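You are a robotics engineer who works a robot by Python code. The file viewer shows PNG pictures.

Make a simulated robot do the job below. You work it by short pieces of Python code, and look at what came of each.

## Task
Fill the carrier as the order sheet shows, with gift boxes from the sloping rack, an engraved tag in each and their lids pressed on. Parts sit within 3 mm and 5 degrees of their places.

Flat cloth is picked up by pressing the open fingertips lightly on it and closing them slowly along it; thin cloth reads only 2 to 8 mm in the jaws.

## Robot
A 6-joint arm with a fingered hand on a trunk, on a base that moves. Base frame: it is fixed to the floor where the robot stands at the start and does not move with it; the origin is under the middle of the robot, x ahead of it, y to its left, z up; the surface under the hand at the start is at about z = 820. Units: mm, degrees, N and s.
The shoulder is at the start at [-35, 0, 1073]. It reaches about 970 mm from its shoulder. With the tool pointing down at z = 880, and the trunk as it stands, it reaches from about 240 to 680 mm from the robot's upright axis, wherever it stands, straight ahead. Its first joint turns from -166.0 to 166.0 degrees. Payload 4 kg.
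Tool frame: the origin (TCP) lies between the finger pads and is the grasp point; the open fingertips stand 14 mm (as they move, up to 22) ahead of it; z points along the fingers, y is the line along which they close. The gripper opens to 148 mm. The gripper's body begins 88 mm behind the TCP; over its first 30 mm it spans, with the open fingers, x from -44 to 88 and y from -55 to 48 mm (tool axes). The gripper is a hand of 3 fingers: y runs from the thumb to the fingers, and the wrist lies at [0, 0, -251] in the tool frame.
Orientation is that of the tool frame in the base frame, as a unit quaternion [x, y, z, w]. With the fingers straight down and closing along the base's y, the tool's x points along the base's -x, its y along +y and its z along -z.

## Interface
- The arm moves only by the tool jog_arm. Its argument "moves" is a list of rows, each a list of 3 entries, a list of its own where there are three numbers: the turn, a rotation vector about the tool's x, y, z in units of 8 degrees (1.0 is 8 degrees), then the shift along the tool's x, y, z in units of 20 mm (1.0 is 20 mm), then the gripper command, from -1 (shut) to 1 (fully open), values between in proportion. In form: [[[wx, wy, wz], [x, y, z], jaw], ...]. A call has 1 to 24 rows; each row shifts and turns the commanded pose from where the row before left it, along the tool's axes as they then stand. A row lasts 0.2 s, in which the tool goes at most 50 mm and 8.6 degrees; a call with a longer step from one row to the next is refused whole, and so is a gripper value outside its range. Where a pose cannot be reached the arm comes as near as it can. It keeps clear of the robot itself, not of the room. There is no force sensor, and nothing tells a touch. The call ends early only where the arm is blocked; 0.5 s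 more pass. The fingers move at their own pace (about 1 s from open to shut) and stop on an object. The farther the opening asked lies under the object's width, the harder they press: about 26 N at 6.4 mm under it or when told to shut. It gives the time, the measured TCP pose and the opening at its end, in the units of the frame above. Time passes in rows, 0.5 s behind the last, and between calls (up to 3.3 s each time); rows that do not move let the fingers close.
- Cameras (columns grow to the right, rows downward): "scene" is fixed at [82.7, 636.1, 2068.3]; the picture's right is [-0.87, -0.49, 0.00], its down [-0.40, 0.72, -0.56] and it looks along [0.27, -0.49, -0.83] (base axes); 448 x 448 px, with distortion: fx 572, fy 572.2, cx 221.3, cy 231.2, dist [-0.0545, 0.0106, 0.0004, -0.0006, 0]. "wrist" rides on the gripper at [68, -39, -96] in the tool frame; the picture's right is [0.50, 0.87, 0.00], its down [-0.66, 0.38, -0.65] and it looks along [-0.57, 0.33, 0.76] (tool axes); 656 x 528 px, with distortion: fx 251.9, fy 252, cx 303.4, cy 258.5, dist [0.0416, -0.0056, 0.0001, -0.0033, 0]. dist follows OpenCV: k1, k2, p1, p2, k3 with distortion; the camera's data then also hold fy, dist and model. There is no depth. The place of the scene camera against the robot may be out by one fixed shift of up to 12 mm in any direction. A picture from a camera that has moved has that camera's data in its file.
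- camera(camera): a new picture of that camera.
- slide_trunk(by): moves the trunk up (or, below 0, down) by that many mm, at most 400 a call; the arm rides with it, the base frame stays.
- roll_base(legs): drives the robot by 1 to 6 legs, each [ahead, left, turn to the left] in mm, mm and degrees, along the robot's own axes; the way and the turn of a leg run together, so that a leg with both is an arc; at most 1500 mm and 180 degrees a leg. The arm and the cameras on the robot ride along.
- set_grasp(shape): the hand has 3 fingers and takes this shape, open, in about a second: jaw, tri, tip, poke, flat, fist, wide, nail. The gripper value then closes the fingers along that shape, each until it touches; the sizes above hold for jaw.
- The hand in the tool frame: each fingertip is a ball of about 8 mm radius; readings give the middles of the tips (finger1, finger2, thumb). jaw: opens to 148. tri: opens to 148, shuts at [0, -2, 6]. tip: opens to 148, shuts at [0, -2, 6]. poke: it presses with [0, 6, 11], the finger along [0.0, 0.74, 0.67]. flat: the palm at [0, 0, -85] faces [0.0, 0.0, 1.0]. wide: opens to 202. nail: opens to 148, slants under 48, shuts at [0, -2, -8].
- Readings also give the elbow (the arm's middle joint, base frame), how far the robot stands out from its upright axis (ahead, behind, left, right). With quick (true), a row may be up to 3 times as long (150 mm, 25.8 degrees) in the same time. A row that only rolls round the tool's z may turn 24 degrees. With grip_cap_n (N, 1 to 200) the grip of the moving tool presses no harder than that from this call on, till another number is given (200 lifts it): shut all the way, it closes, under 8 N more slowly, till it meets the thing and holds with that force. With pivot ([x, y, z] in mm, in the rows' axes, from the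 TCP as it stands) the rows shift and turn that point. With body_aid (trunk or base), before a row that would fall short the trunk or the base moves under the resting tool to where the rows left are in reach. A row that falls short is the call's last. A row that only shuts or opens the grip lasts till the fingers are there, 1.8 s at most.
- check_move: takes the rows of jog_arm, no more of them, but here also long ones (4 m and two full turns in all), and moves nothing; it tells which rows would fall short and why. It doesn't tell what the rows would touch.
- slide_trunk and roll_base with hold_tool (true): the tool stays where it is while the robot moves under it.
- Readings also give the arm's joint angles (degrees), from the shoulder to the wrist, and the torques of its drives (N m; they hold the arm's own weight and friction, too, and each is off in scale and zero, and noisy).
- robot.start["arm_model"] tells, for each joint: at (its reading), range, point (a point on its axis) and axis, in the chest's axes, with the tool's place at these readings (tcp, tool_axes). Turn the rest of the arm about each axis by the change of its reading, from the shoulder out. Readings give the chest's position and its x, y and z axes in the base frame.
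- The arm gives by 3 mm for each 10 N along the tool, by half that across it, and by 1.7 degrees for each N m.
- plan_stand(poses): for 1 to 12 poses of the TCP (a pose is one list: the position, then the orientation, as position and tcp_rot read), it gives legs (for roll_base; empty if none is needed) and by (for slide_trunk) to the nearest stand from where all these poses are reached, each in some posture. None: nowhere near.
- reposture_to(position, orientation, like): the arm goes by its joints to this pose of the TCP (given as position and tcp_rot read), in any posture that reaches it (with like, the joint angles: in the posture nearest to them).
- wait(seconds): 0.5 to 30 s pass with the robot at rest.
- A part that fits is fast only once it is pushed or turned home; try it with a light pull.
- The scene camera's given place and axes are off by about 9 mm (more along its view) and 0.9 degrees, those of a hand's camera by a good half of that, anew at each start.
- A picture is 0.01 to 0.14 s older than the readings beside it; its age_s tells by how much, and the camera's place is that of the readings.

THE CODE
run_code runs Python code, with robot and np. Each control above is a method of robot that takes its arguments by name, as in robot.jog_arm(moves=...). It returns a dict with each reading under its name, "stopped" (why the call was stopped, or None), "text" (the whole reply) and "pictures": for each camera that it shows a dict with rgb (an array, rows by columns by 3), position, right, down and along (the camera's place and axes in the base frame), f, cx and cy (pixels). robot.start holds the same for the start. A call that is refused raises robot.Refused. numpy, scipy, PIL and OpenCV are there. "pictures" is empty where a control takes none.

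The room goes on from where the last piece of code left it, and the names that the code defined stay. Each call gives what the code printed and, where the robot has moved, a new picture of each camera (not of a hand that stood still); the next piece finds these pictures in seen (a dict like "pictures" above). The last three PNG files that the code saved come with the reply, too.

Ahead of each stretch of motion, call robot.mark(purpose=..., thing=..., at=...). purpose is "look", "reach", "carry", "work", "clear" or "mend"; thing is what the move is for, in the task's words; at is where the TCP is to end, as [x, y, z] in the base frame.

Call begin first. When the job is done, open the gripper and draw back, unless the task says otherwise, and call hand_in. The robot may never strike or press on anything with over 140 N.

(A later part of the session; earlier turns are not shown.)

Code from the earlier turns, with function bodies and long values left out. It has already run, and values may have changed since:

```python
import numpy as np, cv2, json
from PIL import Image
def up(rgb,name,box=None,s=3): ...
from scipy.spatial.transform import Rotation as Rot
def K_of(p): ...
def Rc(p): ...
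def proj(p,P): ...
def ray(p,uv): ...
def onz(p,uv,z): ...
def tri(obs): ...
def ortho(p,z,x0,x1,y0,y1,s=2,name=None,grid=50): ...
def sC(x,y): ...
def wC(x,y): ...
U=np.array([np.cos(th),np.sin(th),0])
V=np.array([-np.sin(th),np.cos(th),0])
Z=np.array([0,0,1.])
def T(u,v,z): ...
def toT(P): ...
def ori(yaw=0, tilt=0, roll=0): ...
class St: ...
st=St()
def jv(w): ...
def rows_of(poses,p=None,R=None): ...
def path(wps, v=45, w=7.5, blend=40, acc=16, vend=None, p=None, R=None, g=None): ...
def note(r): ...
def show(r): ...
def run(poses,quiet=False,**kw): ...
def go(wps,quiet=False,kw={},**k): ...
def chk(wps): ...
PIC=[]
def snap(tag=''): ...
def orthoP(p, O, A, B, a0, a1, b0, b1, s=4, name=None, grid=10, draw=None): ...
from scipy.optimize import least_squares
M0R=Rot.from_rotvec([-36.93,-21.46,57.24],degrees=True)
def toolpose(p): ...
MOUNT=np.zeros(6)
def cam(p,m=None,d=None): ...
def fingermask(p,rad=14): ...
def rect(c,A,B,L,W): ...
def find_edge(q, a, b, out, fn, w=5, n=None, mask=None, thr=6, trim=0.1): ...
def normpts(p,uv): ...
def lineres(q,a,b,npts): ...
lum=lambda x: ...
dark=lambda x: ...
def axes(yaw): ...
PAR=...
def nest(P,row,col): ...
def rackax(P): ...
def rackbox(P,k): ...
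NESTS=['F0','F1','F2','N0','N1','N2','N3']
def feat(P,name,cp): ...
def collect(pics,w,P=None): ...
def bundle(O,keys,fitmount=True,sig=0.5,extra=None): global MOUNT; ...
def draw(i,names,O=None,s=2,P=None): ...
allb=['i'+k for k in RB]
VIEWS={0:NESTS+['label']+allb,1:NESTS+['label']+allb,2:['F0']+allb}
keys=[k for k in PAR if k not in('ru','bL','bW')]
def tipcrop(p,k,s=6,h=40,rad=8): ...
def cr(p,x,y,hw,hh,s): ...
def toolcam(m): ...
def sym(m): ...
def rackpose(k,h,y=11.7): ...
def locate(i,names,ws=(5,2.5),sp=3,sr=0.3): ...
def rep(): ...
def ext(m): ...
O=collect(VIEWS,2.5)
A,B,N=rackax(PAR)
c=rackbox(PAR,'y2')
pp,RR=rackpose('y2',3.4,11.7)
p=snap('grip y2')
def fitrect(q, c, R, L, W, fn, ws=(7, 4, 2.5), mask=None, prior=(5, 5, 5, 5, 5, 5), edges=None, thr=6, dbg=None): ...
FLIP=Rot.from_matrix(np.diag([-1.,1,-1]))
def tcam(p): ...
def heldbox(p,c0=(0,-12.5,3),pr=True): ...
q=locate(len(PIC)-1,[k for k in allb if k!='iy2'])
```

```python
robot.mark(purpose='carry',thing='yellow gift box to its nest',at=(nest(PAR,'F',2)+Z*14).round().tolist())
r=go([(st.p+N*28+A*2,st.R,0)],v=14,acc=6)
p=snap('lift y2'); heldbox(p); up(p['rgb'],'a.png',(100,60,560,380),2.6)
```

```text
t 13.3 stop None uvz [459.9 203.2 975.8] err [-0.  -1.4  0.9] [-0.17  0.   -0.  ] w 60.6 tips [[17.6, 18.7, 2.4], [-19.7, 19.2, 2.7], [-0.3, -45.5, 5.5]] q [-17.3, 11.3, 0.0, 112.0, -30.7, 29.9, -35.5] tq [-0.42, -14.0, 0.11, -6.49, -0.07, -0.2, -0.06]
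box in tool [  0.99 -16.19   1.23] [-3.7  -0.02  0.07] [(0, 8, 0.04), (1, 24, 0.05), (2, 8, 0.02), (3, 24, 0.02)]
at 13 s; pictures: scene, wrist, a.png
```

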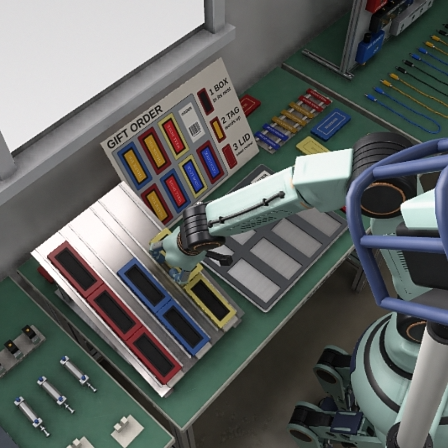

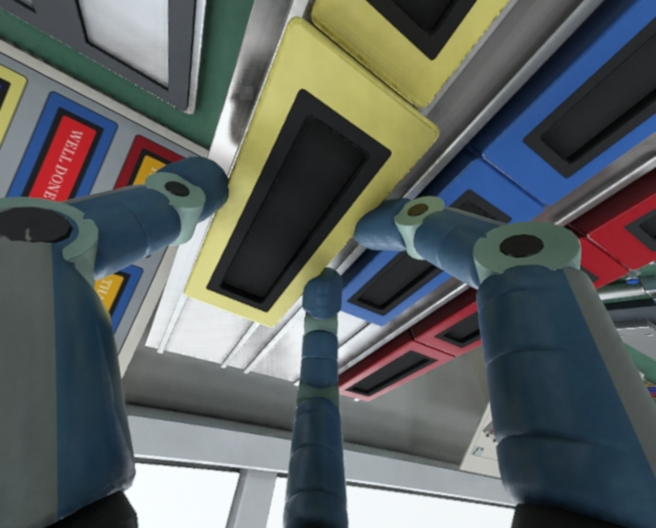

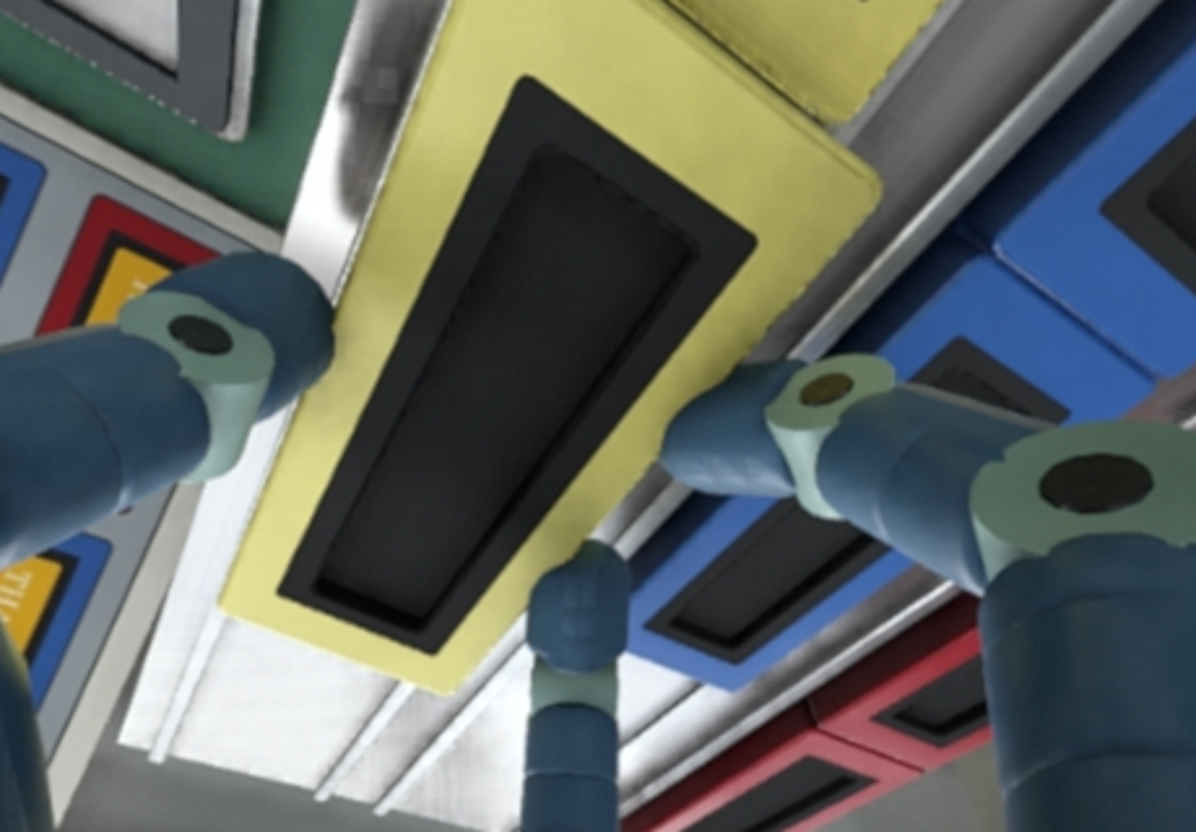

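```python
BH=15.0
def nestpose(nm):
    A,B=axes(PAR['cyaw']); return nest(PAR,nm[0],int(nm[1]))+Z*(BH-PAR['cdep']),Rot.from_matrix(np.c_[A,B,Z])
def toolfor(ct,Rt,ch,Rh): R=Rt*Rh.inv(); return ct-R.apply(ch),R
hb=heldbox(PIC[-1]); cn,Rn=nestpose('F2'); pp,RR=toolfor(cn+Z*12,Rn,*hb)
r=go([(T(448,150,992),ori(-1,19),0),(pp+Z*50+V*25,RR,0),(pp,RR,0,20)],blend=60)
p=snap('over F2'); hb=heldbox(p); up(p['rgb'],'a.png',None,2)
```

```text
box in tool [  0.99 -16.19   1.23] [-3.7  -0.02  0.07] [(0, 8, 0.04), (1, 24, 0.05), (2, 8, 0.02), (3, 24, 0.02)]
t 16.2 stop None uvz [ 484.8 -100.3  855.3] err [ 0.7 -0.3 -0.3] [ 0.1  -0.24  0.12] w 60.9 tips [[16.7, 19.0, 2.7], [-19.7, 19.2, 2.7], [-0.3, -45.5, 5.5]] q [21.4, 30.3, 0.0, 99.1, -0.2, 41.0, -97.5] tq [0.78, -18.72, 0.01, -5.38, -0.11, -0.12, 0.04]
box in tool [  0.89 -16.3    1.3 ] [-3.67  0.04  0.12] [(0, 8, 0.03), (1, 24, 0.05), (2, 8, 0.03), (3, 24, 0.02)]
at 16 s; pictures: scene, wrist, a.png
```

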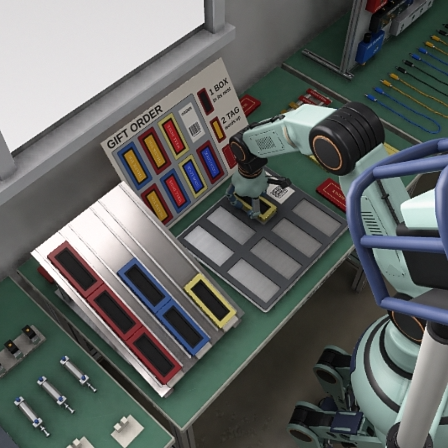

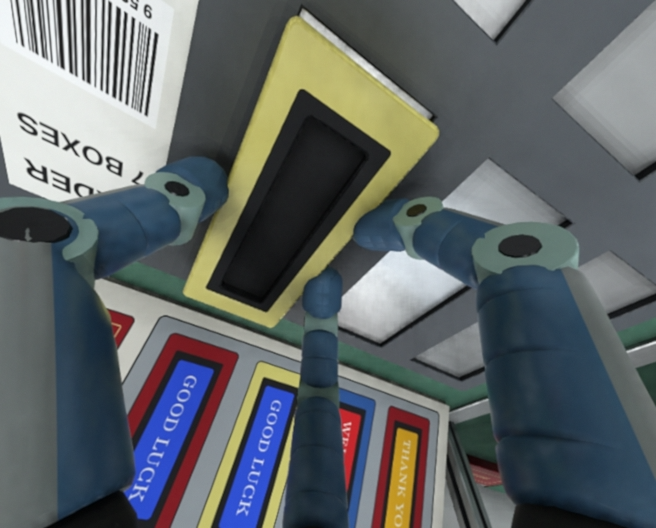

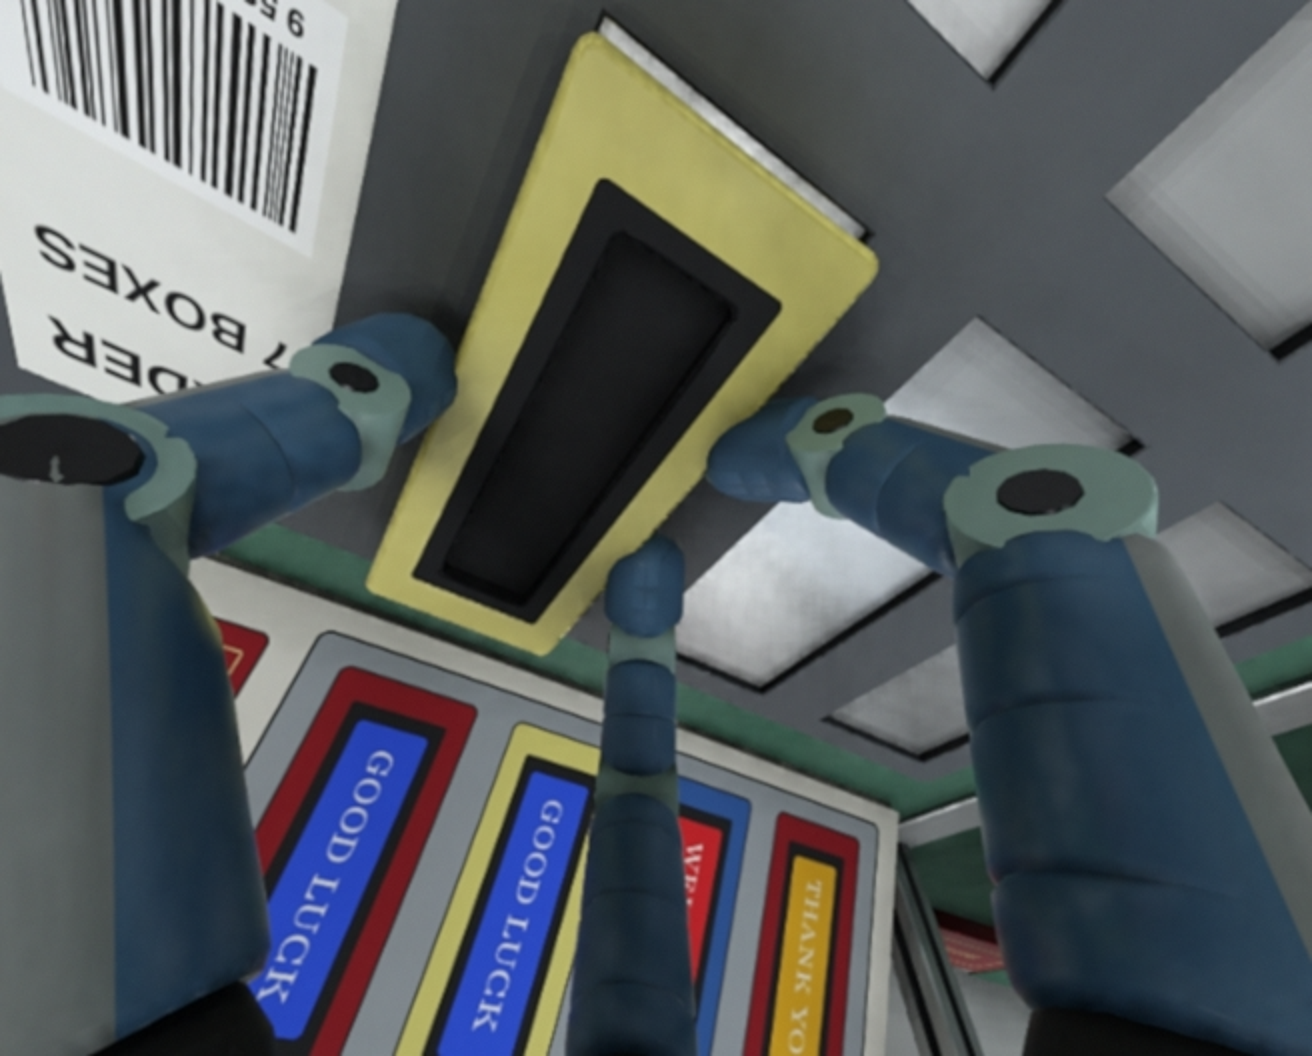

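```python
_fm=fingermask
def blockmask(q,m,c,R,L,W,H,grow=3):
    M=R.as_matrix(); pts=[]
    for a,b,_ in rect(c,M[:,0],M[:,1],L,W):
        l=np.linspace(a,b,8); pts+=[l,l-M[:,2]*H]
    uv=proj(q,np.vstack(pts)); uv=uv[uv[:,0]>-1000]
    if len(uv)>3:
        h=cv2.convexHull(np.clip(uv,-3000,3000).astype(np.int32)); cv2.fillConvexPoly(m,h,1); cv2.polylines(m,[h],True,1,2*grow+1)
def fingermask(p,rad=14):
    m=_fm(p,rad); q=cam(p)
    if 'held' in p:
        c,R,L,W,H=p['held']; blockmask(q,m,q['t']+q['R'].apply(c),q['R']*R,L,W,H)
    for nm in p.get('filled',[]): blockmask(q,m,*nestpose(nm),127,55,11)
    return m
i=len(PIC)-1; PIC[i]['held']=hb+(127,55,15)
VIEWS[i]=NESTS+['label']
q=locate(i,VIEWS[i]); print('d',PIC[i]['d'].round(2))
O=collect(VIEWS,2.5); sd=bundle(O,keys,extra=ext)
print({k:round(PAR[k],2) for k in keys if len(k)!=3 or k in('cep',)}); print([PIC[j]['d'].round(1) for j in VIEWS])
Image.fromarray(draw(i,VIEWS[i],O)).save('a.png')
# focal-length test
bak=(MOUNT.copy(),dict(PAR),[p.get('d',np.zeros(6)).copy() for p in PIC])
def restore(b):
    global MOUNT
    MOUNT=b[0].copy(); PAR.update(b[1])
    for p,d in zip(PIC,b[2]): p['d']=d.copy()
for k in (0.99,1.01):
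    O2=[(a,b,c_,n*np.array([1/k,1/k,1]),uv) for a,b,c_,n,uv in O]; print(k,end=' '); bundle(O2,keys,extra=ext); print([PIC[j]['d'].round(1) for j in VIEWS]); restore(bak)
```

```text
d [ 0.52 -1.1  -3.17 -0.17 -0.06  0.03]
med res 0.1 n 2846 mount [-9.16  2.56  8.62 -0.09 -0.49  0.2 ] sd [1.33 0.82 0.3  0.06 0.09 0.09]
{'cu': 410.67, 'cv': -69.0, 'cyaw': -1.12, 'cz': 834.66, 'cdep': 3.62, 'pu': 151.99, 'pv': 85.97, 'nL': 129.06, 'nW': 57.14, 'lu': 76.57, 'lv': -129.25, 'lL': 110.75, 'lW': 60.43, 'rz': 944.91, 'rs': 23.89, 'ryaw': -1.18, 'iL': 101.34, 'iW': 35.46}
[array([0. , 0.1, 0.2, 0. , 0. , 0. ]), array([-0.1,  0.7, -0.6,  0. , -0. ,  0.1]), array([-0.2, -0.4,  0.5,  0. , -0. , -0. ]), array([-0.8,  0.1,  0.4,  0. , -0.1,  0.1]), array([ 0.6, -0.3,  0.5,  0. ,  0. , -0. ]), array([ 0.4, -0.1,  0.1,  0. ,  0.1, -0.1]), array([ 0.1, -0.3, -1.1, -0.1,  0. , -0. ])]
0.99 med res 0.11 n 2846 mount [-1.102e+01  3.720e+00  8.630e+00 -1.000e-02 -4.300e-01  2.300e-01] sd [1.33 0.82 0.3  0.06 0.09 0.09]
[array([ 0.6,  0.2, -0.4,  0. ,  0. ,  0. ]), array([ 0.4,  0.5, -0.9,  0.1, -0. ,  0.1]), array([ 0.1,  0.1,  0.8,  0. , -0.1, -0. ]), array([-0.8,  0.4,  0.5, -0. , -0.1,  0.1]), array([ 0.4, -0. ,  0.5,  0. ,  0. , -0. ]), array([ 0.2,  0.1,  0.2, -0. ,  0.1, -0.1]), array([-0.9, -1.2, -0.8, -0.1,  0. , -0.1])]
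1.01 med res 0.12 n 2846 mount [-7.4   1.45  8.61 -0.18 -0.56  0.16] sd [1.33 0.82 0.3  0.07 0.09 0.09]
[array([-0.5,  0.1,  0.8,  0. , -0. ,  0.1]), array([-0.6,  1. , -0.4,  0. , -0. ,  0.1]), array([-0.4, -0.8,  0.2,  0. , -0. , -0.1]), array([-0.8, -0.1,  0.3,  0. , -0.1,  0. ]), array([ 0.7, -0.5,  0.4,  0. ,  0. , -0. ]), array([ 0.6, -0.2,  0.1,  0. ,  0.1, -0.1]), array([ 1. ,  0.6, -1.5, -0. , -0. ,  0. ])]
at 16 s; pictures: a.png
```

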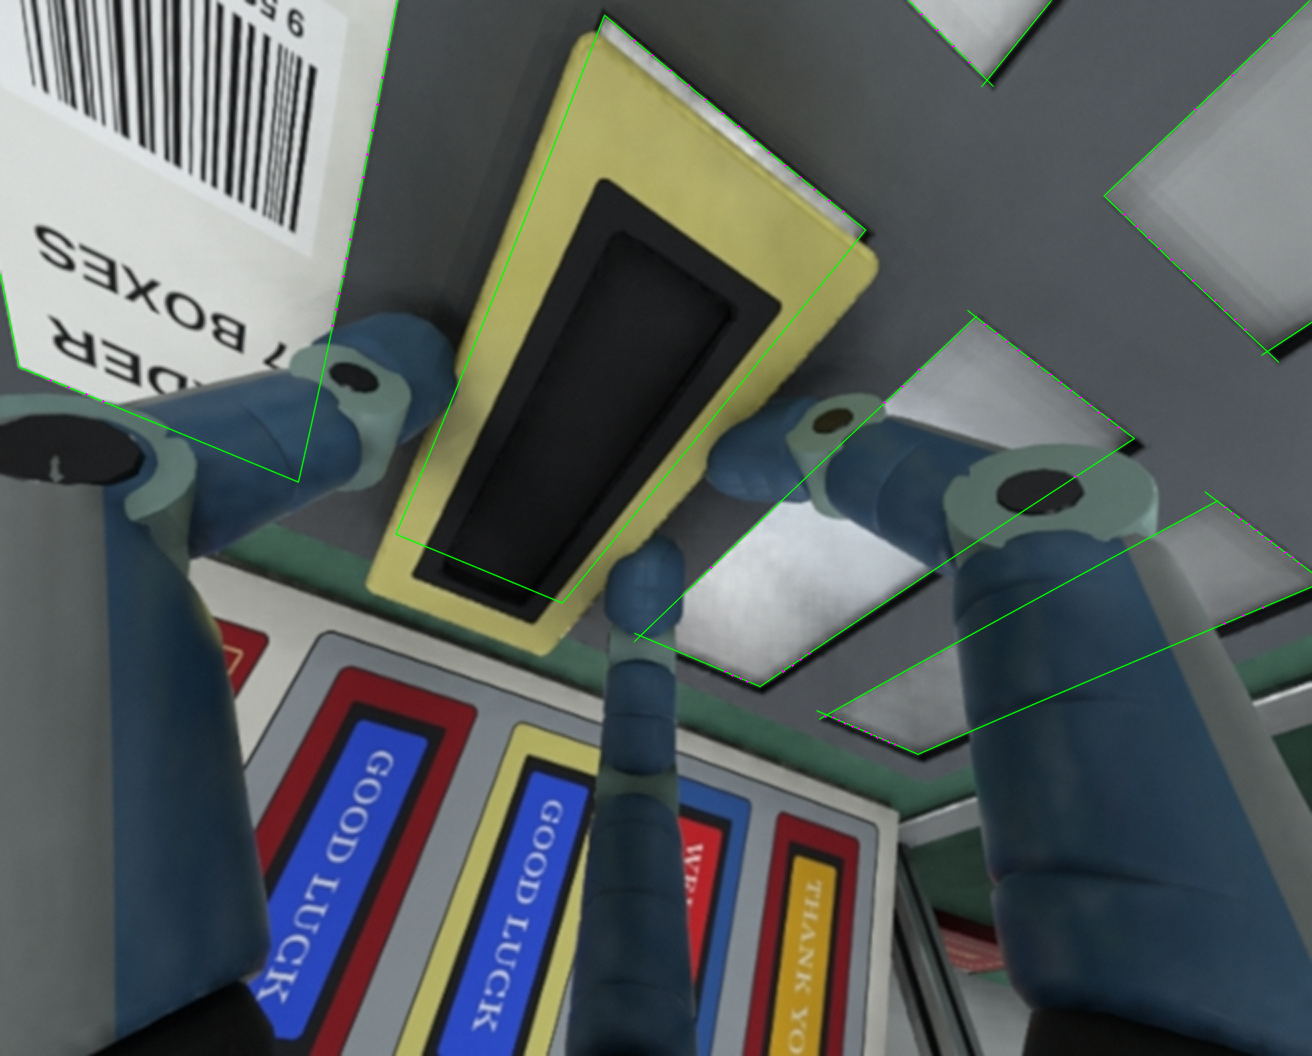

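```python
import inspect
VA=M0R.as_matrix()[:,2]
def bundle(O,keys,fitmount=True,sig=0.5,extra=None):
    global MOUNT
    ids=sorted({o[0] for o in O}); x0=np.r_[MOUNT,[PAR[k] for k in keys],np.concatenate([PIC[i].get('d',np.zeros(6)) for i in ids])]; nk=len(keys); mf=MOUNT.copy()
    def f(x,raw=False):
        P=dict(PAR); P.update(zip(keys,x[6:6+nk])); D=x[6+nk:].reshape(-1,6); Q={i:cam(PIC[i],x[:6],D[n]) for n,i in enumerate(ids)}; r=[]; ch={}
        for i,nm,j,npt,_ in O:
            if (i,nm) not in ch: ch[i,nm]=feat(P,nm,Q[i]['position'])[0]
            a,b,_=ch[i,nm][j]; r.append(lineres(Q[i],a,b,npt))
        if raw: return r
        r=[np.sign(e)*np.sqrt(np.log1p((e/sig)**2))*np.sqrt(3/len(e)) for e in r]
        pm=np.r_[x[:3]-VA*(x[:3]@VA)*0.8,x[3:6]]/np.array([3,3,3,.35,.35,.35]) if fitmount else (x[:6]-mf)*1e3
        return np.concatenate(r+[pm,(D/np.array([.7,.7,.7,.1,.1,.1])).ravel(),(x[6:6+nk]-x0[6:6+nk])/30]+([extra(x[:6])] if extra else []))
    s=least_squares(f,x0,max_nfev=30); x=s.x; MOUNT=x[:6].copy(); PAR.update(zip(keys,map(float,x[6:6+nk])))
    for n,i in enumerate(ids): PIC[i]['d']=x[6+nk:].reshape(-1,6)[n].copy()
    sd=np.sqrt(np.diag(np.linalg.pinv(s.jac.T@s.jac))); e=np.concatenate(f(x,True))
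    print('med res',np.median(abs(e)).round(2),'n',len(e),'mount',MOUNT.round(2),'sd',sd[:6].round(2)); return dict(zip(keys,sd[6:6+nk]))
np.set_printoptions(suppress=True)
bundle(O,keys,extra=ext); print({k:round(PAR[k],2) for k in keys})
hb=heldbox(PIC[i]); q=cam(PIC[i]); cn,Rn=nestpose('F2')
def rel(c,R,cn,Rn): return Rn.inv().apply(c-cn).round(2),(Rn.inv()*R).as_rotvec(degrees=True).round(2)
print('box vs nest',rel(q['t']+q['R'].apply(hb[0]),q['R']*hb[1],cn,Rn),'true-cmd',(q['t']-st.p).round(2),(q['R']*st.R.inv()).as_rotvec(degrees=True).round(2))
def corrected(q,pt,Rt):
    # command that takes the seen tool pose to (pt,Rt)
    return st.p+(pt-q['t']),Rt*q['R'].inv()*st.R
pp,RR=corrected(q,*toolfor(cn,Rn,*hb))
r=go([(pp+Z*6.5,RR,0),(pp-Z*0.3,RR,0,4)],v=6,blend=1.5,vend=2.5)
p=snap('in F2'); hb=heldbox(p); p['held']=hb+(127,55,15); q=locate(len(PIC)-1,NESTS+['label'])
print('box vs nest',rel(q['t']+q['R'].apply(hb[0]),q['R']*hb[1],cn,Rn))
```

```text
med res 0.1 n 2846 mount [-11.29   3.83   8.71  -0.11  -0.51   0.22] sd [1.4  0.86 0.3  0.06 0.09 0.09]
{'cu': 412.71, 'cv': -67.57, 'cyaw': -1.14, 'cz': 835.11, 'cdep': 3.57, 'pu': 151.94, 'pv': 85.92, 'nL': 129.02, 'nW': 57.1, 'lu': 76.5, 'lv': -129.16, 'lL': 110.67, 'lW': 60.38, 'rz': 944.61, 'rs': 23.91, 'ryaw': -1.2, 'iL': 101.3, 'iW': 35.47, 'y1a': -118.35, 'y1b': 195.45, 'y2a': 8.03, 'y2b': 195.93, 'b1a': -118.52, 'b1b': 285.56, 'b2a': 8.28, 'b2b': 285.73, 'r1a': -118.77, 'r1b': 375.54, 'r2a': 8.39, 'r2b': 375.87, 'r3a': 135.44, 'r3b': 376.2}
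box in tool [  0.5  -13.     0.25] [-1.31  0.01  0.14] [(0, 3, 0.1), (1, 24, 0.05), (3, 24, 0.02)]
box vs nest (array([-4.34, -1.36,  8.82]), array([-2.32, -0.07,  0.02])) true-cmd [ 0.06 -0.19 -0.78] [ 0.05 -0.11  0.07]
t 17.0 stop None uvz [489.5 -99.  848.3] err [ 1.  -0.4  1.3] [-0.25 -0.1   0.02] w 60.9 tips [[16.7, 19.0, 2.7], [-19.1, 18.6, 2.6], [-0.3, -45.5, 5.5]] q [22.1, 31.6, 0.0, 97.9, 3.0, 41.3, -100.5] tq [0.87, -17.13, 0.13, -4.44, -0.11, -0.17, 0.04]
box in tool [  0.06 -12.9   -0.27] [-1.81 -1.8   0.28] [(0, 4, 0.08), (1, 24, 0.06), (3, 24, 0.02)]
box vs nest (array([0.38, 0.46, 1.88]), array([ 0.23, -1.79, -0.2 ]))
at 17 s; pictures: scene, wrist
```

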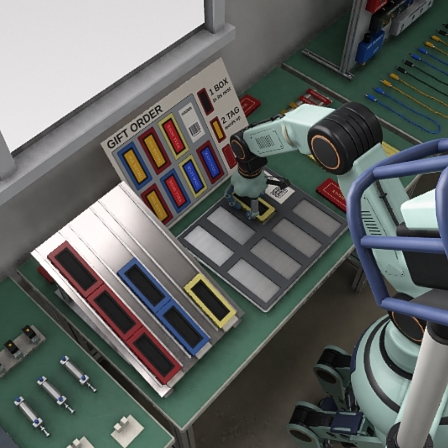

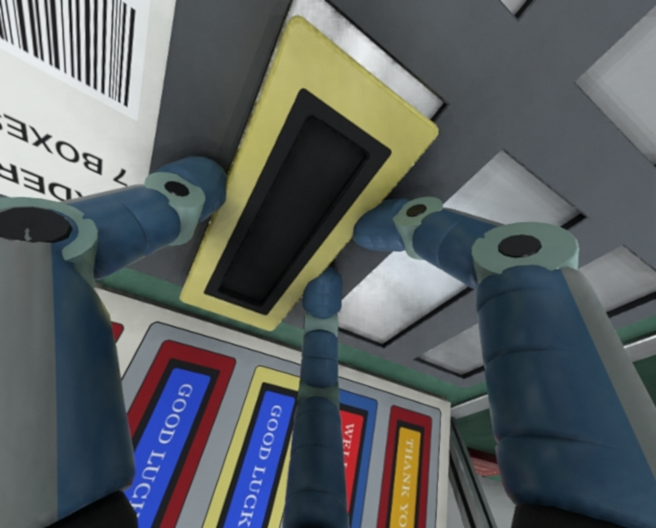

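```python
def heldbox(p,c0=(-4.7,-12.8,1.3),pr=True,R0=None):
    q=tcam(p); best=None
    for dx in (0,-4,4):
        c,R,info=fitrect(q,np.array(c0,float)+[dx,0,0],R0 or FLIP*Rot.from_euler('x',3,degrees=True),PAR['iL'],PAR['iW'],dark,ws=(9,5,2.5))
        if len(info)==4 and min(n for _,n,_ in info)>=6 and max(e for _,_,e in info)<0.3: best=1; break
    if pr or not best: print('box in tool',c.round(2),(R*FLIP.inv()).as_rotvec(degrees=True).round(2),info)
    assert best,'bad fit'
    return c,R
for j in (i,i+1):
    hb=heldbox(PIC[j]); q=cam(PIC[j]); print('box vs nest',rel(q['t']+q['R'].apply(hb[0]),q['R']*hb[1],cn,Rn),(q['t']-PIC[j]['cp']).round(2))
```

```text
box in tool [ -4.82 -12.97   1.03] [-3.74 -0.08  0.16] [(0, 8, 0.03), (1, 24, 0.05), (2, 8, 0.03), (3, 24, 0.02)]
box vs nest (array([ 0.99, -1.36,  8.04]), array([ 0.11, -0.16, -0.  ])) [ 0.06 -0.19 -0.78]
box in tool [ -4.49 -12.93  -0.46] [-1.7  -1.89  0.31] [(0, 8, 0.04), (1, 24, 0.04), (2, 8, 0.02), (3, 24, 0.03)]
box vs nest (array([4.93, 0.44, 2.07]), array([ 0.12, -1.89, -0.22])) [0.1  0.16 0.83]
at 17 s; pictures: none, as the robot has not moved
```

```python
robot.mark(purpose='mend',thing='yellow gift box into its nest',at=(cn+V*13).round().tolist())
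pp,RR=toolfor(cn,Rn,*hb); 
r=run([(st.p+Z*2.5-U*1.5,st.R,0),(pp+Z*4,RR,0),(pp+Z*2,RR,0),(pp,RR,0)])
p=snap('in F2'); hb=heldbox(p); p['held']=hb+(127,55,15); q=locate(len(PIC)-1,NESTS+['label'])
print('box vs nest',rel(q['t']+q['R'].apply(hb[0]),q['R']*hb[1],cn,Rn),(q['t']-st.p).round(2))
```

```text
t 18.0 stop None uvz [484.8 -99.5 846.8] err [ 1.2 -0.7  0.9] [-0.16 -0.23  0.24] w 60.8 tips [[16.7, 18.9, 3.3], [-19.8, 18.2, 3.1], [-0.3, -45.5, 5.5]] q [22.1, 32.0, 0.0, 97.3, 2.5, 43.1, -100.5] tq [1.44, -15.86, 0.02, -3.75, -0.03, 0.11, -0.02]
box in tool [ -4.43 -13.31   0.07] [-2.71 -1.4   0.26] [(0, 8, 0.05), (1, 24, 0.06), (2, 8, 0.03), (3, 24, 0.03)]
box vs nest (array([ 0.27, -0.39,  0.9 ]), array([1.06, 0.21, 0.19])) [ 0.29 -0.07  1.41]
at 18 s; pictures: scene, wrist
```

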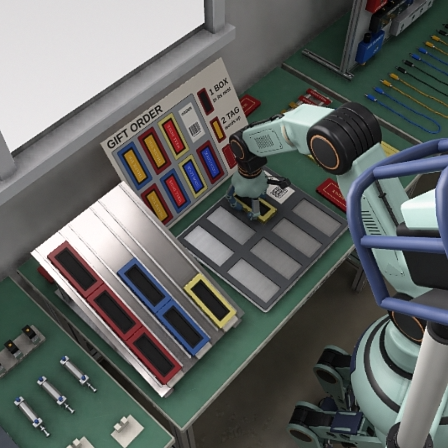

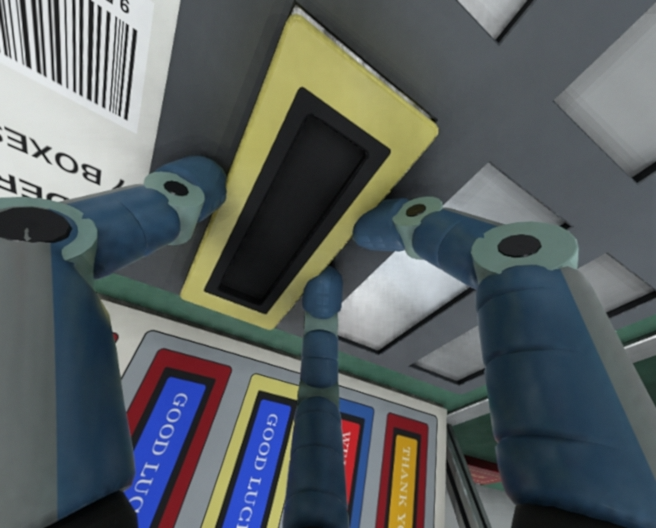

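```python
for nm,ob in {'sheet BR':[(0,(137,236)),(1,(27,128))],'sheet TL':[(0,(265,489)),(1,(255.5,439)),(2,(124,355))],'sheet BL':[(1,(317,260)),(2,(214,129)),(3,(207,153))]}.items():
    X,e=tri([(cam(PIC[j]),np.array(uv,float)) for j,uv in ob]); print(nm,toT(X).round(1),e)
def clearance(poses,held=None,skip=(0,0)):
    A,B,N=rackax(PAR); c=rackbox(PAR,'b2'); out=[]
    for p_,R_,g in poses[skip[0]:len(poses)-skip[1]]:
        r=(g if g>0 else 70)/2+8; pts=[[r*.866,r/2,14],[-r*.866,r/2,14],[0,-r,14]]
        if held: pts+=[[sx*held[0]/2,held[2]+sy*held[1]/2,17] for sx in(-1,1) for sy in(-1,1)]
        X=p_+R_.apply(pts); d=X-c; inr=(d@B>-155)&(d@B<155)&(d@A>-225)&(d@A<235)
        out.append(np.where(inr,d@N,X[:,2]-847).min())
    return np.round(out).astype(int)
def reach_box(k,via):
    pp,RR=rackpose(k,3.4,13); A,B,N=rackax(PAR)
    ps=[(st.p,st.R,94)]+path([(st.p+Z*45,st.R,94,25)]+via+[(pp+N*55,RR,96),(pp,RR,96,14)],blend=45,g=94,vend=3)
    return ps
ps=reach_box('r3',[(T(470,50,1015),ori(-1,14),96)]); print(len(ps),clearance(ps)); print(robot.check_move(moves=rows_of(ps[:24]))['text'])
```

```text
sheet BR [ 601.8 -281.4  826.8] [array([-0.1,  0.2]), array([ 0.1, -0.2])]
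sheet TL [ 756.6  134.1 1086.9] [array([-0. , -0.2]), array([0., 0.]), array([-0.1,  0.2])]
sheet BL [592.7 127.1 841.4] [array([ 0. , -0.1]), array([-0.5, -0.5]), array([0.6, 0.6])]
20 [-18  -4  20  45  71  96 122 141  41  41  42  42  43  44  44  39  26  12
  -2 -11]
every row is in reach
fingertips at the last pose, as now bent (base frame): [[654.0, 270.0, 992.0], [686.0, 262.0, 1007.0], [655.0, 204.0, 997.0]]
at 18 s; pictures: scene, wrist
```

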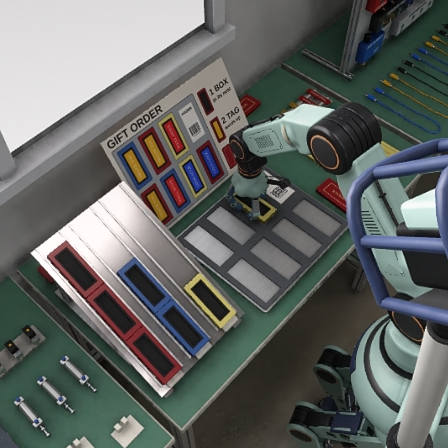

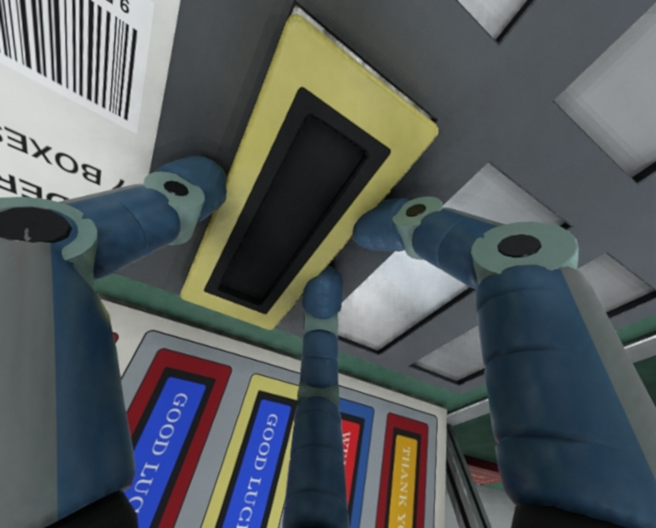

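```python
FILLED=[]
def release(thing,g=94,h=35):
    robot.mark(purpose='clear',thing=thing,at=(st.p+Z*h).round().tolist())
    return run([(st.p,st.R,g)]+path([(st.p+Z*h,st.R,g,25)],g=g,vend=15),True)
def placedbox(p,nm,pr=True):
    cn,Rn=nestpose(nm); q=cam(p); c,R,info=fitrect(q,cn,Rn,PAR['iL'],PAR['iW'],dark,mask=_fm(p),ws=(7,4,2.5))
    if pr: print(nm,'box vs nest',rel(c,R,cn,Rn),info)
    return c,R
def after_release(nm):
    FILLED.append(nm); p=snap('after '+nm); p['filled']=list(FILLED); q=locate(len(PIC)-1,[n for n in NESTS if n not in FILLED]+['label']); placedbox(p,nm); return p
def reach_box(k,via):
    pp,RR=rackpose(k,3.4,13); A,B,N=rackax(PAR)
    ps=path(via+[(pp+N*55,RR,96),(pp,RR,96,14)],blend=45,vend=3); cl=clearance(ps); print(cl)
    robot.mark(purpose='reach',thing={'r':'red','b':'blue','y':'yellow'}[k[0]]+' gift box on the sloping rack',at=pp.round().tolist())
    run(ps); return at_box(k)
def at_box(k):
    p=snap('at '+k); A,B,N=rackax(PAR); c,R=heldbox(p,(0,-13,3.4),R0=FLIP); return c,R
release('yellow gift box'); after_release('F2')
c,R=reach_box('r3',[(T(470,50,1015),ori(-1,14),96)])
```

```text
F2 box vs nest (array([ 0.45, -1.12, -0.14]), array([-0.17,  0.18, -0.05])) [(0, 8, 0.03), (1, 24, 0.04), (2, 8, 0.02), (3, 24, 0.02)]
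[ 27  46  71  98 125 142  41  41  42  42  43  44  44  38  26  12  -2 -11]
t 25.2 stop None uvz [ 594.2  387.1 1001.8] err [-0.2  0.5 -0.8] [0.1  0.31 0.09] w 94.7 tips [[47.2, 28.0, 6.3], [-48.5, 28.3, 5.2], [0.7, -55.9, 6.0]] q [-25.8, 42.3, 0.0, 52.9, -22.0, 58.7, -42.9] tq [-1.71, -21.76, 0.09, -7.65, -0.23, -0.27, 0.0]
box in tool [  0.25 -14.     3.05] [-0.04 -0.02  0.04] [(0, 8, 0.1), (1, 24, 0.07), (2, 8, 0.01), (3, 24, 0.06)]
at 25 s; pictures: scene, wrist
```

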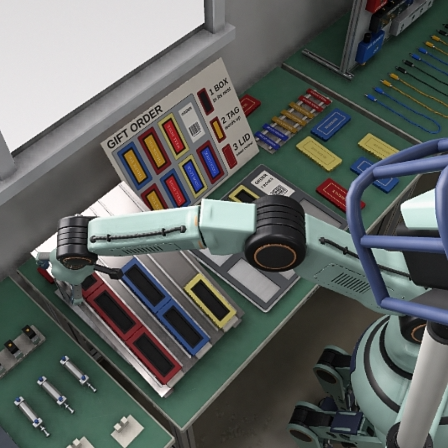

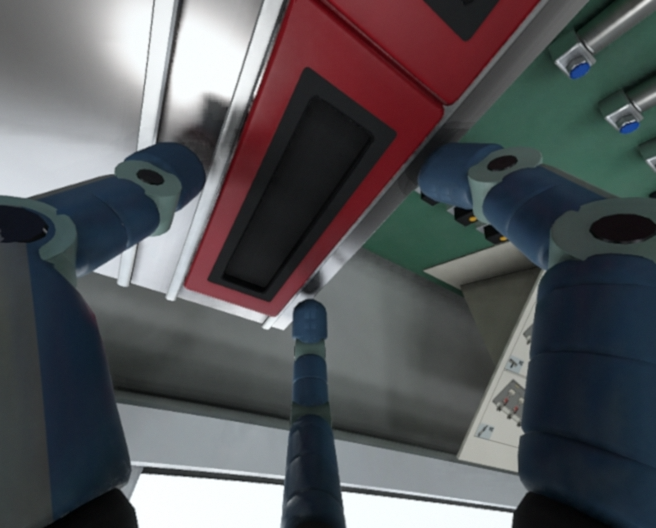

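```python
sc_free=dict(seen['scene'])
r=run([(st.p,st.R,64)])
p=snap('grip r3'); hb=heldbox(p,(0,-13,3),R0=FLIP); up(p['rgb'],'a.png',(100,60,560,380),2.6)
```

```text
t 26.5 stop None uvz [ 594.4  387.  1001.7] err [ 0.   0.4 -0.9] [0.1  0.31 0.09] w 65.6 tips [[26.3, 19.9, 4.7], [-25.2, 20.8, 3.9], [-0.7, -45.5, 6.6]] q [-25.8, 42.3, 0.0, 52.9, -22.0, 58.8, -43.0] tq [-2.16, -22.39, 0.07, -6.96, -0.01, -0.53, -0.01]
box in tool [  0.39 -12.28   2.75] [ 0.38 -0.1   0.04] [(0, 8, 0.05), (1, 24, 0.06), (2, 8, 0.01), (3, 24, 0.06)]
at 26 s; pictures: scene, wrist, a.png
```

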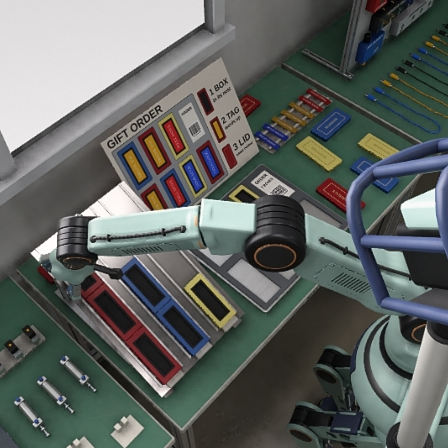

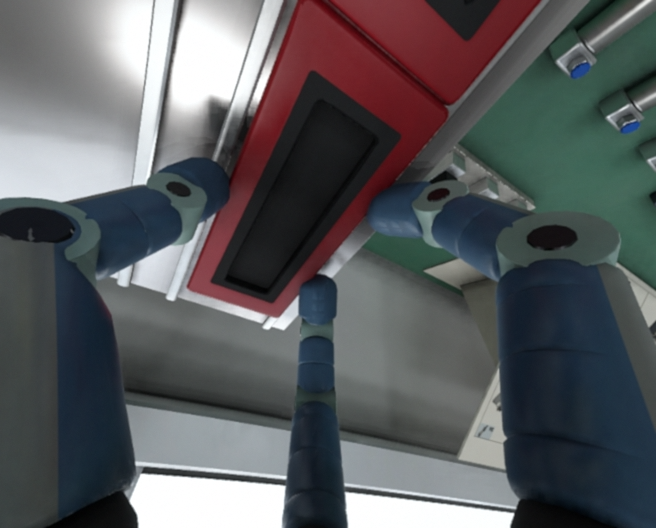

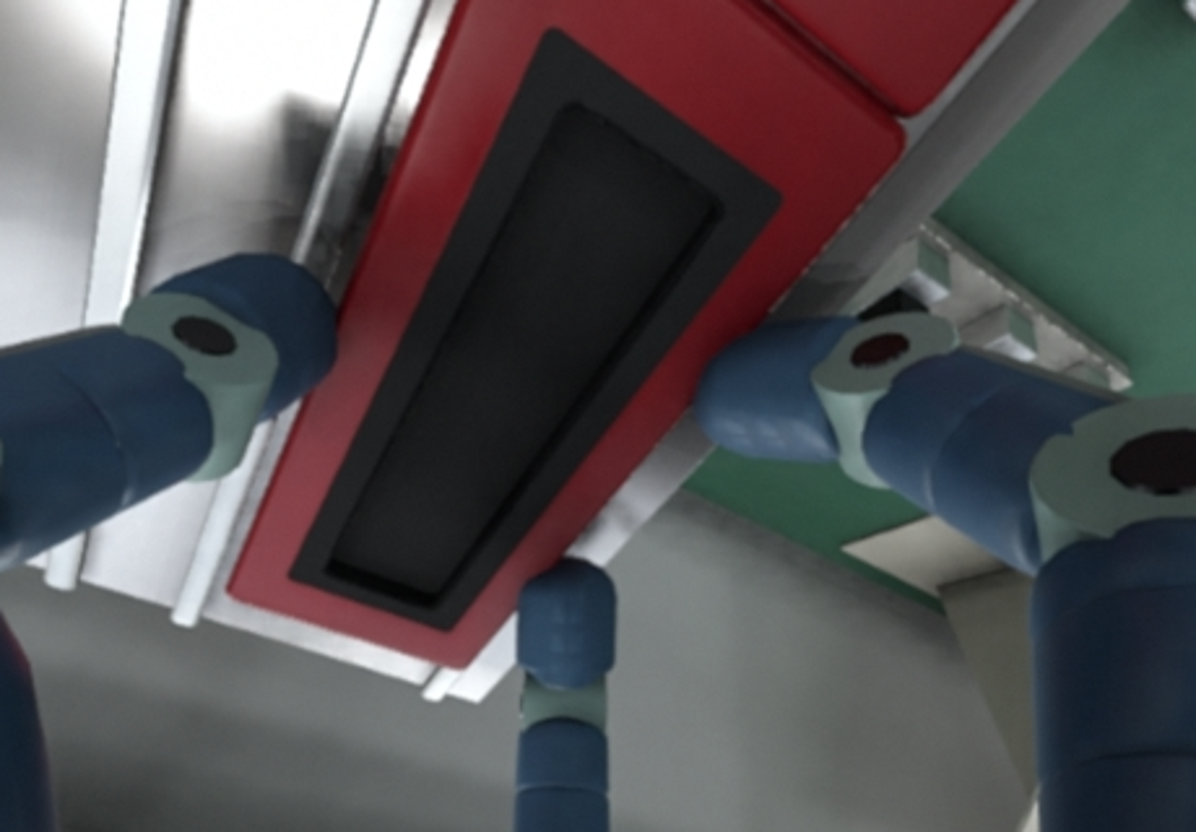

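```python
A,B,N=rackax(PAR)
robot.mark(purpose='carry',thing='red gift box to its nest',at=(nestpose('F1')[0]+V*13).round().tolist())
r=go([(st.p+N*30+A*1.5,st.R,64)],v=14,acc=6,vend=10)
p=snap('lift r3'); hb=heldbox(p,(0,-13,3),R0=FLIP)
```

```text
t 27.6 stop None uvz [ 583.   387.7 1031. ] err [-0.5  1.   0.4] [-0.04  0.07  0.06] w 65.6 tips [[31.8, 20.3, 3.9], [-30.1, 21.2, 4.3], [0.0, -44.0, 5.9]] q [-26.6, 39.5, 0.0, 53.6, -21.9, 60.9, -43.0] tq [-1.58, -21.6, 0.01, -7.63, -0.22, -0.23, -0.05]
box in tool [ 0.55 -9.37  6.86] [ 8.85  0.41 -0.18] [(0, 8, 0.04), (1, 24, 0.01), (2, 8, 0.03), (3, 24, 0.07)]
at 28 s; pictures: scene, wrist
```

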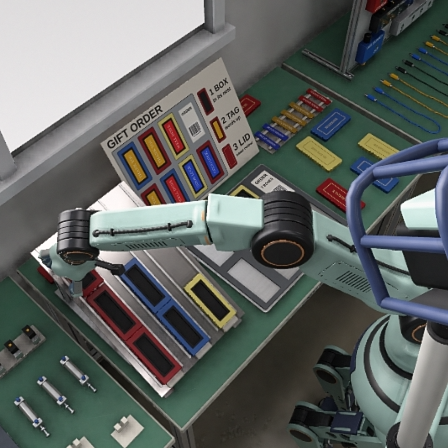

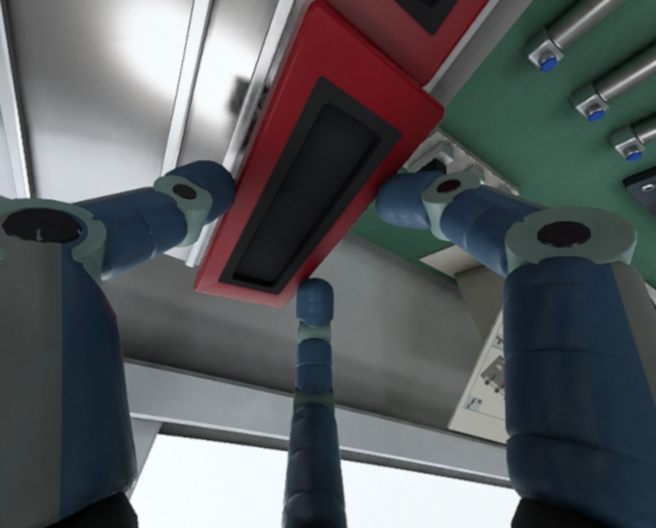

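```python
robot.mark(purpose='mend',thing='red gift box, grip anew',at=rackpose('r3',2.4,13)[0].round().tolist())
pp,RR=rackpose('r3',7.2,11.3)
go([(pp+N*8+A*1.0,RR,64),(pp+A*0.6,RR,64,5)],True,v=12,blend=2,acc=6)
def grippose(k):
    pp,RR=rackpose(k,2.6,12.6); return pp,RR*Rot.from_euler('x',1.5,degrees=True)
pp,RR=grippose('r3')
r=run([(st.p,st.R,90),(pp+N*1.5,RR,90),(pp,RR,90)])
c,R=at_box('r3')
```

```text
t 30.4 stop None uvz [ 594.7  386.2 1000.9] err [-0.1 -0.  -1. ] [-0.01  0.02  0.27] w 90.3 tips [[46.1, 28.1, 6.1], [-45.7, 27.4, 5.7], [0.2, -53.0, 5.5]] q [-26.2, 43.3, 0.0, 51.2, -23.5, 60.5, -42.2] tq [-1.62, -22.74, 0.13, -7.16, -0.29, -0.34, 0.05]
box in tool [  1.12 -13.09   1.92] [-1.68  0.24  0.44] [(0, 8, 0.03), (1, 24, 0.07), (2, 8, 0.03), (3, 24, 0.05)]
at 30 s; pictures: scene, wrist
```

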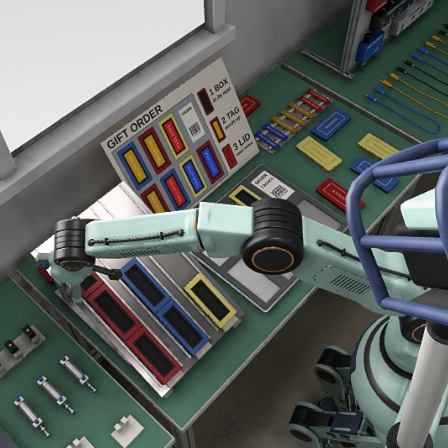

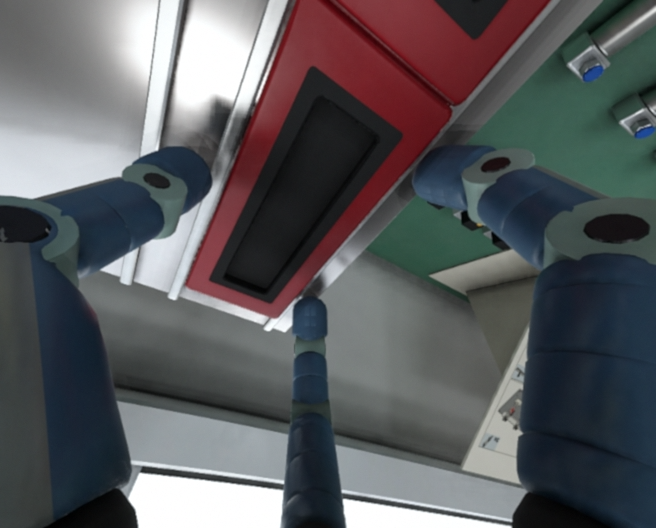

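```python
r=run([(st.p,st.R,0)],grip_cap_n=12)
p=snap('grip r3'); hb=heldbox(p,(0,-13,1),R0=FLIP*Rot.from_euler('x',3,degrees=True))
robot.mark(purpose='carry',thing='red gift box to its nest',at=(nestpose('F1')[0]+V*13).round().tolist())
r=go([(st.p+N*30+A*1.5,st.R,0)],v=14,acc=6,vend=10)
p=snap('lift r3'); hb=heldbox(p,(0,-13,1))
```

```text
t 32.8 stop None uvz [ 595.9  385.6 1000.6] err [ 0.9 -0.8 -1.3] [-0.09  0.03  0.14] w 62.6 tips [[20.4, 20.5, 4.3], [-25.3, 20.0, 4.1], [0.2, -45.0, 5.7]] q [-26.2, 43.1, 0.0, 51.6, -23.5, 60.3, -42.2] tq [-1.68, -22.36, 0.09, -7.61, -0.21, -0.22, -0.05]
box in tool [  0.87 -11.79   1.61] [-1.43  0.16 -0.05] [(0, 8, 0.06), (1, 24, 0.07), (2, 8, 0.01), (3, 24, 0.05)]
t 33.9 stop None uvz [ 585.1  387.  1029.9] err [ 1.2  0.3 -0. ] [-0.26 -0.18  0.23] w 62.4 tips [[21.5, 20.2, 3.1], [-25.3, 20.0, 4.1], [0.2, -45.0, 5.7]] q [-27.0, 40.5, 0.0, 52.0, -23.4, 62.5, -42.3] tq [-1.45, -22.09, 0.02, -7.81, -0.28, -0.21, -0.02]
box in tool [  0.95 -11.89   1.78] [-1.66 -0.19 -0.18] [(0, 8, 0.03), (1, 24, 0.07), (2, 8, 0.03), (3, 24, 0.05)]
at 34 s; pictures: scene, wrist
```

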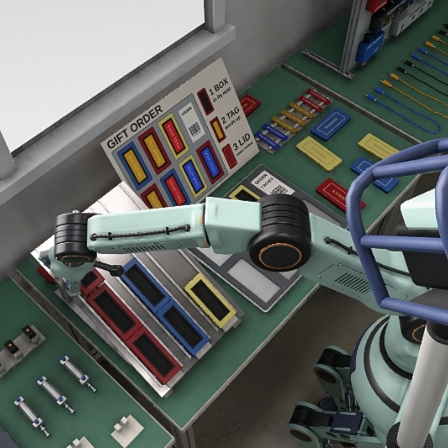

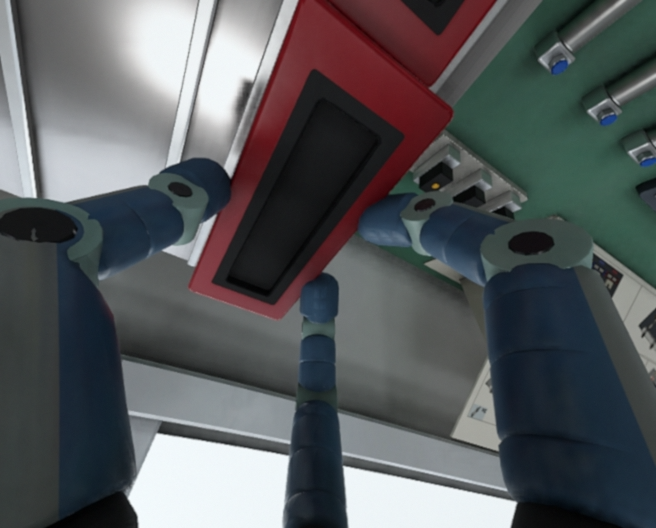

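```python
def over_nest(nm,via,hb,h=11):
    cn,Rn=nestpose(nm); pp,RR=toolfor(cn+Z*h,Rn,*hb)
    ps=path(via+[(pp+Z*55,RR,0),(pp,RR,0,18)],blend=50); cl=clearance(ps,(127,55,-13)); print(cl)
    assert cl[:-3].min()>4
    run(ps); return look_nest(nm,hb)
def look_nest(nm,hb):
    p=snap('over '+nm); hb=heldbox(p,hb[0],R0=hb[1]); p['held']=hb+(127,55,15); p['filled']=list(FILLED)
    q=locate(len(PIC)-1,[n for n in NESTS if n not in FILLED]+['label']); cn,Rn=nestpose(nm)
    print('box vs nest',rel(q['t']+q['R'].apply(hb[0]),q['R']*hb[1],cn,Rn),'true-cmd',(q['t']-st.p).round(2),(q['R']*st.R.inv()).as_rotvec(degrees=True).round(2)); return hb,q
hb,q=over_nest('F1',[(T(535,200,1015),ori(-1,22),0),(T(500,60,985),ori(-1,10),0)],hb)
```

```text
[ 15  16  16  17  17  13   6 114 101  79  57  40  23   5  -6]
t 37.2 stop None uvz [491.4 -16.  858. ] err [ 0.3 -1.9 -1. ] [ 0.02 -0.04  0.04] w 62.1 tips [[19.8, 18.9, 2.6], [-23.7, 20.2, 4.6], [0.2, -45.0, 5.7]] q [12.8, 29.7, 0.0, 98.5, 0.6, 42.6, -89.4] tq [0.4, -18.84, 0.09, -5.31, -0.04, -0.08, 0.05]
box in tool [  0.69 -12.07   1.84] [-1.65  0.02 -0.07] [(0, 8, 0.05), (1, 24, 0.07), (2, 8, 0.03), (3, 24, 0.04)]
box vs nest (array([ 0.29, -0.29,  9.78]), array([ 0.01,  0.17, -0.07])) true-cmd [-0.   -0.12 -1.16] [ 0.01 -0.04  0.04]
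at 37 s; pictures: scene, wrist
```

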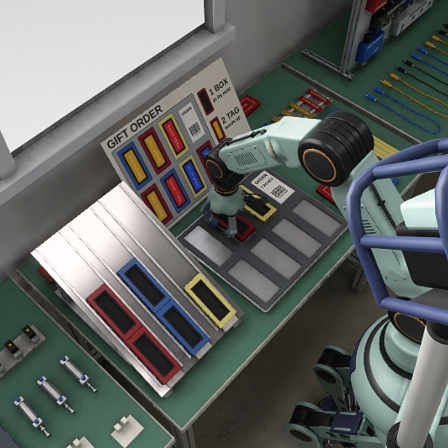

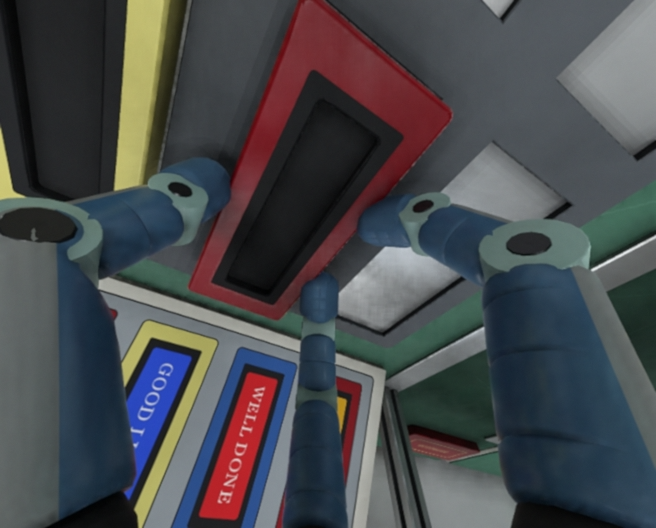

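```python
def set_box(nm,hb,q,thing):
    cn,Rn=nestpose(nm); pp,RR=corrected(q,*toolfor(cn,Rn,*hb))
    go([(pp+Z*6,RR,0),(pp+Z*0.2,RR,0,4)],True,v=6,blend=1.5,vend=2.5)
    hb,q=look_nest(nm,hb); d,a=rel(q['t']+q['R'].apply(hb[0]),q['R']*hb[1],cn,Rn)
    assert d[2]<1.3 and abs(a).max()<1.5,'not seated'
    release(thing,90); after_release(nm)
def reach_box(k,via):
    pp,RR=grippose(k); A,B,N=rackax(PAR)
    ps=path(via+[(pp+N*55,RR,96),(pp,RR,96,14)],blend=45,vend=3); cl=clearance(ps); print(cl); assert cl[:-4].min()>8
    robot.mark(purpose='reach',thing={'r':'red','b':'blue','y':'yellow'}[k[0]]+' gift box on the sloping rack',at=pp.round().tolist())
    run(ps); return at_box(k)
set_box('F1',hb,q,'red gift box')
c,R=reach_box('b2',[(T(465,50,1000),ori(-1,14),96)])
```

```text
box in tool [  0.71 -12.22   1.8 ] [-1.93 -0.26 -0.07] [(0, 8, 0.03), (1, 24, 0.06), (2, 8, 0.03), (3, 24, 0.04)]
box vs nest (array([ 0.16, -0.37,  0.28]), array([ 0.28, -0.15, -0.06])) true-cmd [ 0.14 -0.37 -1.13] [ 0.03  0.09 -0.02]
F1 box vs nest (array([ 0.44, -1.1 ,  0.11]), array([0.29, 0.27, 0.02])) [(0, 8, 0.06), (1, 24, 0.06), (2, 8, 0.01), (3, 24, 0.05)]
[ 33  55  88 117 126  34  36  39  41  36  24  11  -3 -12]
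t 43.2 stop None uvz [476.3 298.5 948.9] err [-0.3  0.4 -1.4] [-0.07  0.03  0.03] w 95.1 tips [[47.6, 27.7, 6.6], [-47.9, 28.4, 6.3], [0.6, -55.4, 5.6]] q [-26.2, 22.7, 0.0, 98.6, -35.0, 37.1, -24.9] tq [-1.35, -16.81, 0.12, -6.0, -0.2, -0.08, 0.01]
box in tool [  0.57 -12.09   1.83] [-1.8  -0.04  0.04] [(0, 8, 0.03), (1, 24, 0.07), (2, 8, 0.02), (3, 24, 0.04)]
at 43 s; pictures: scene, wrist
```

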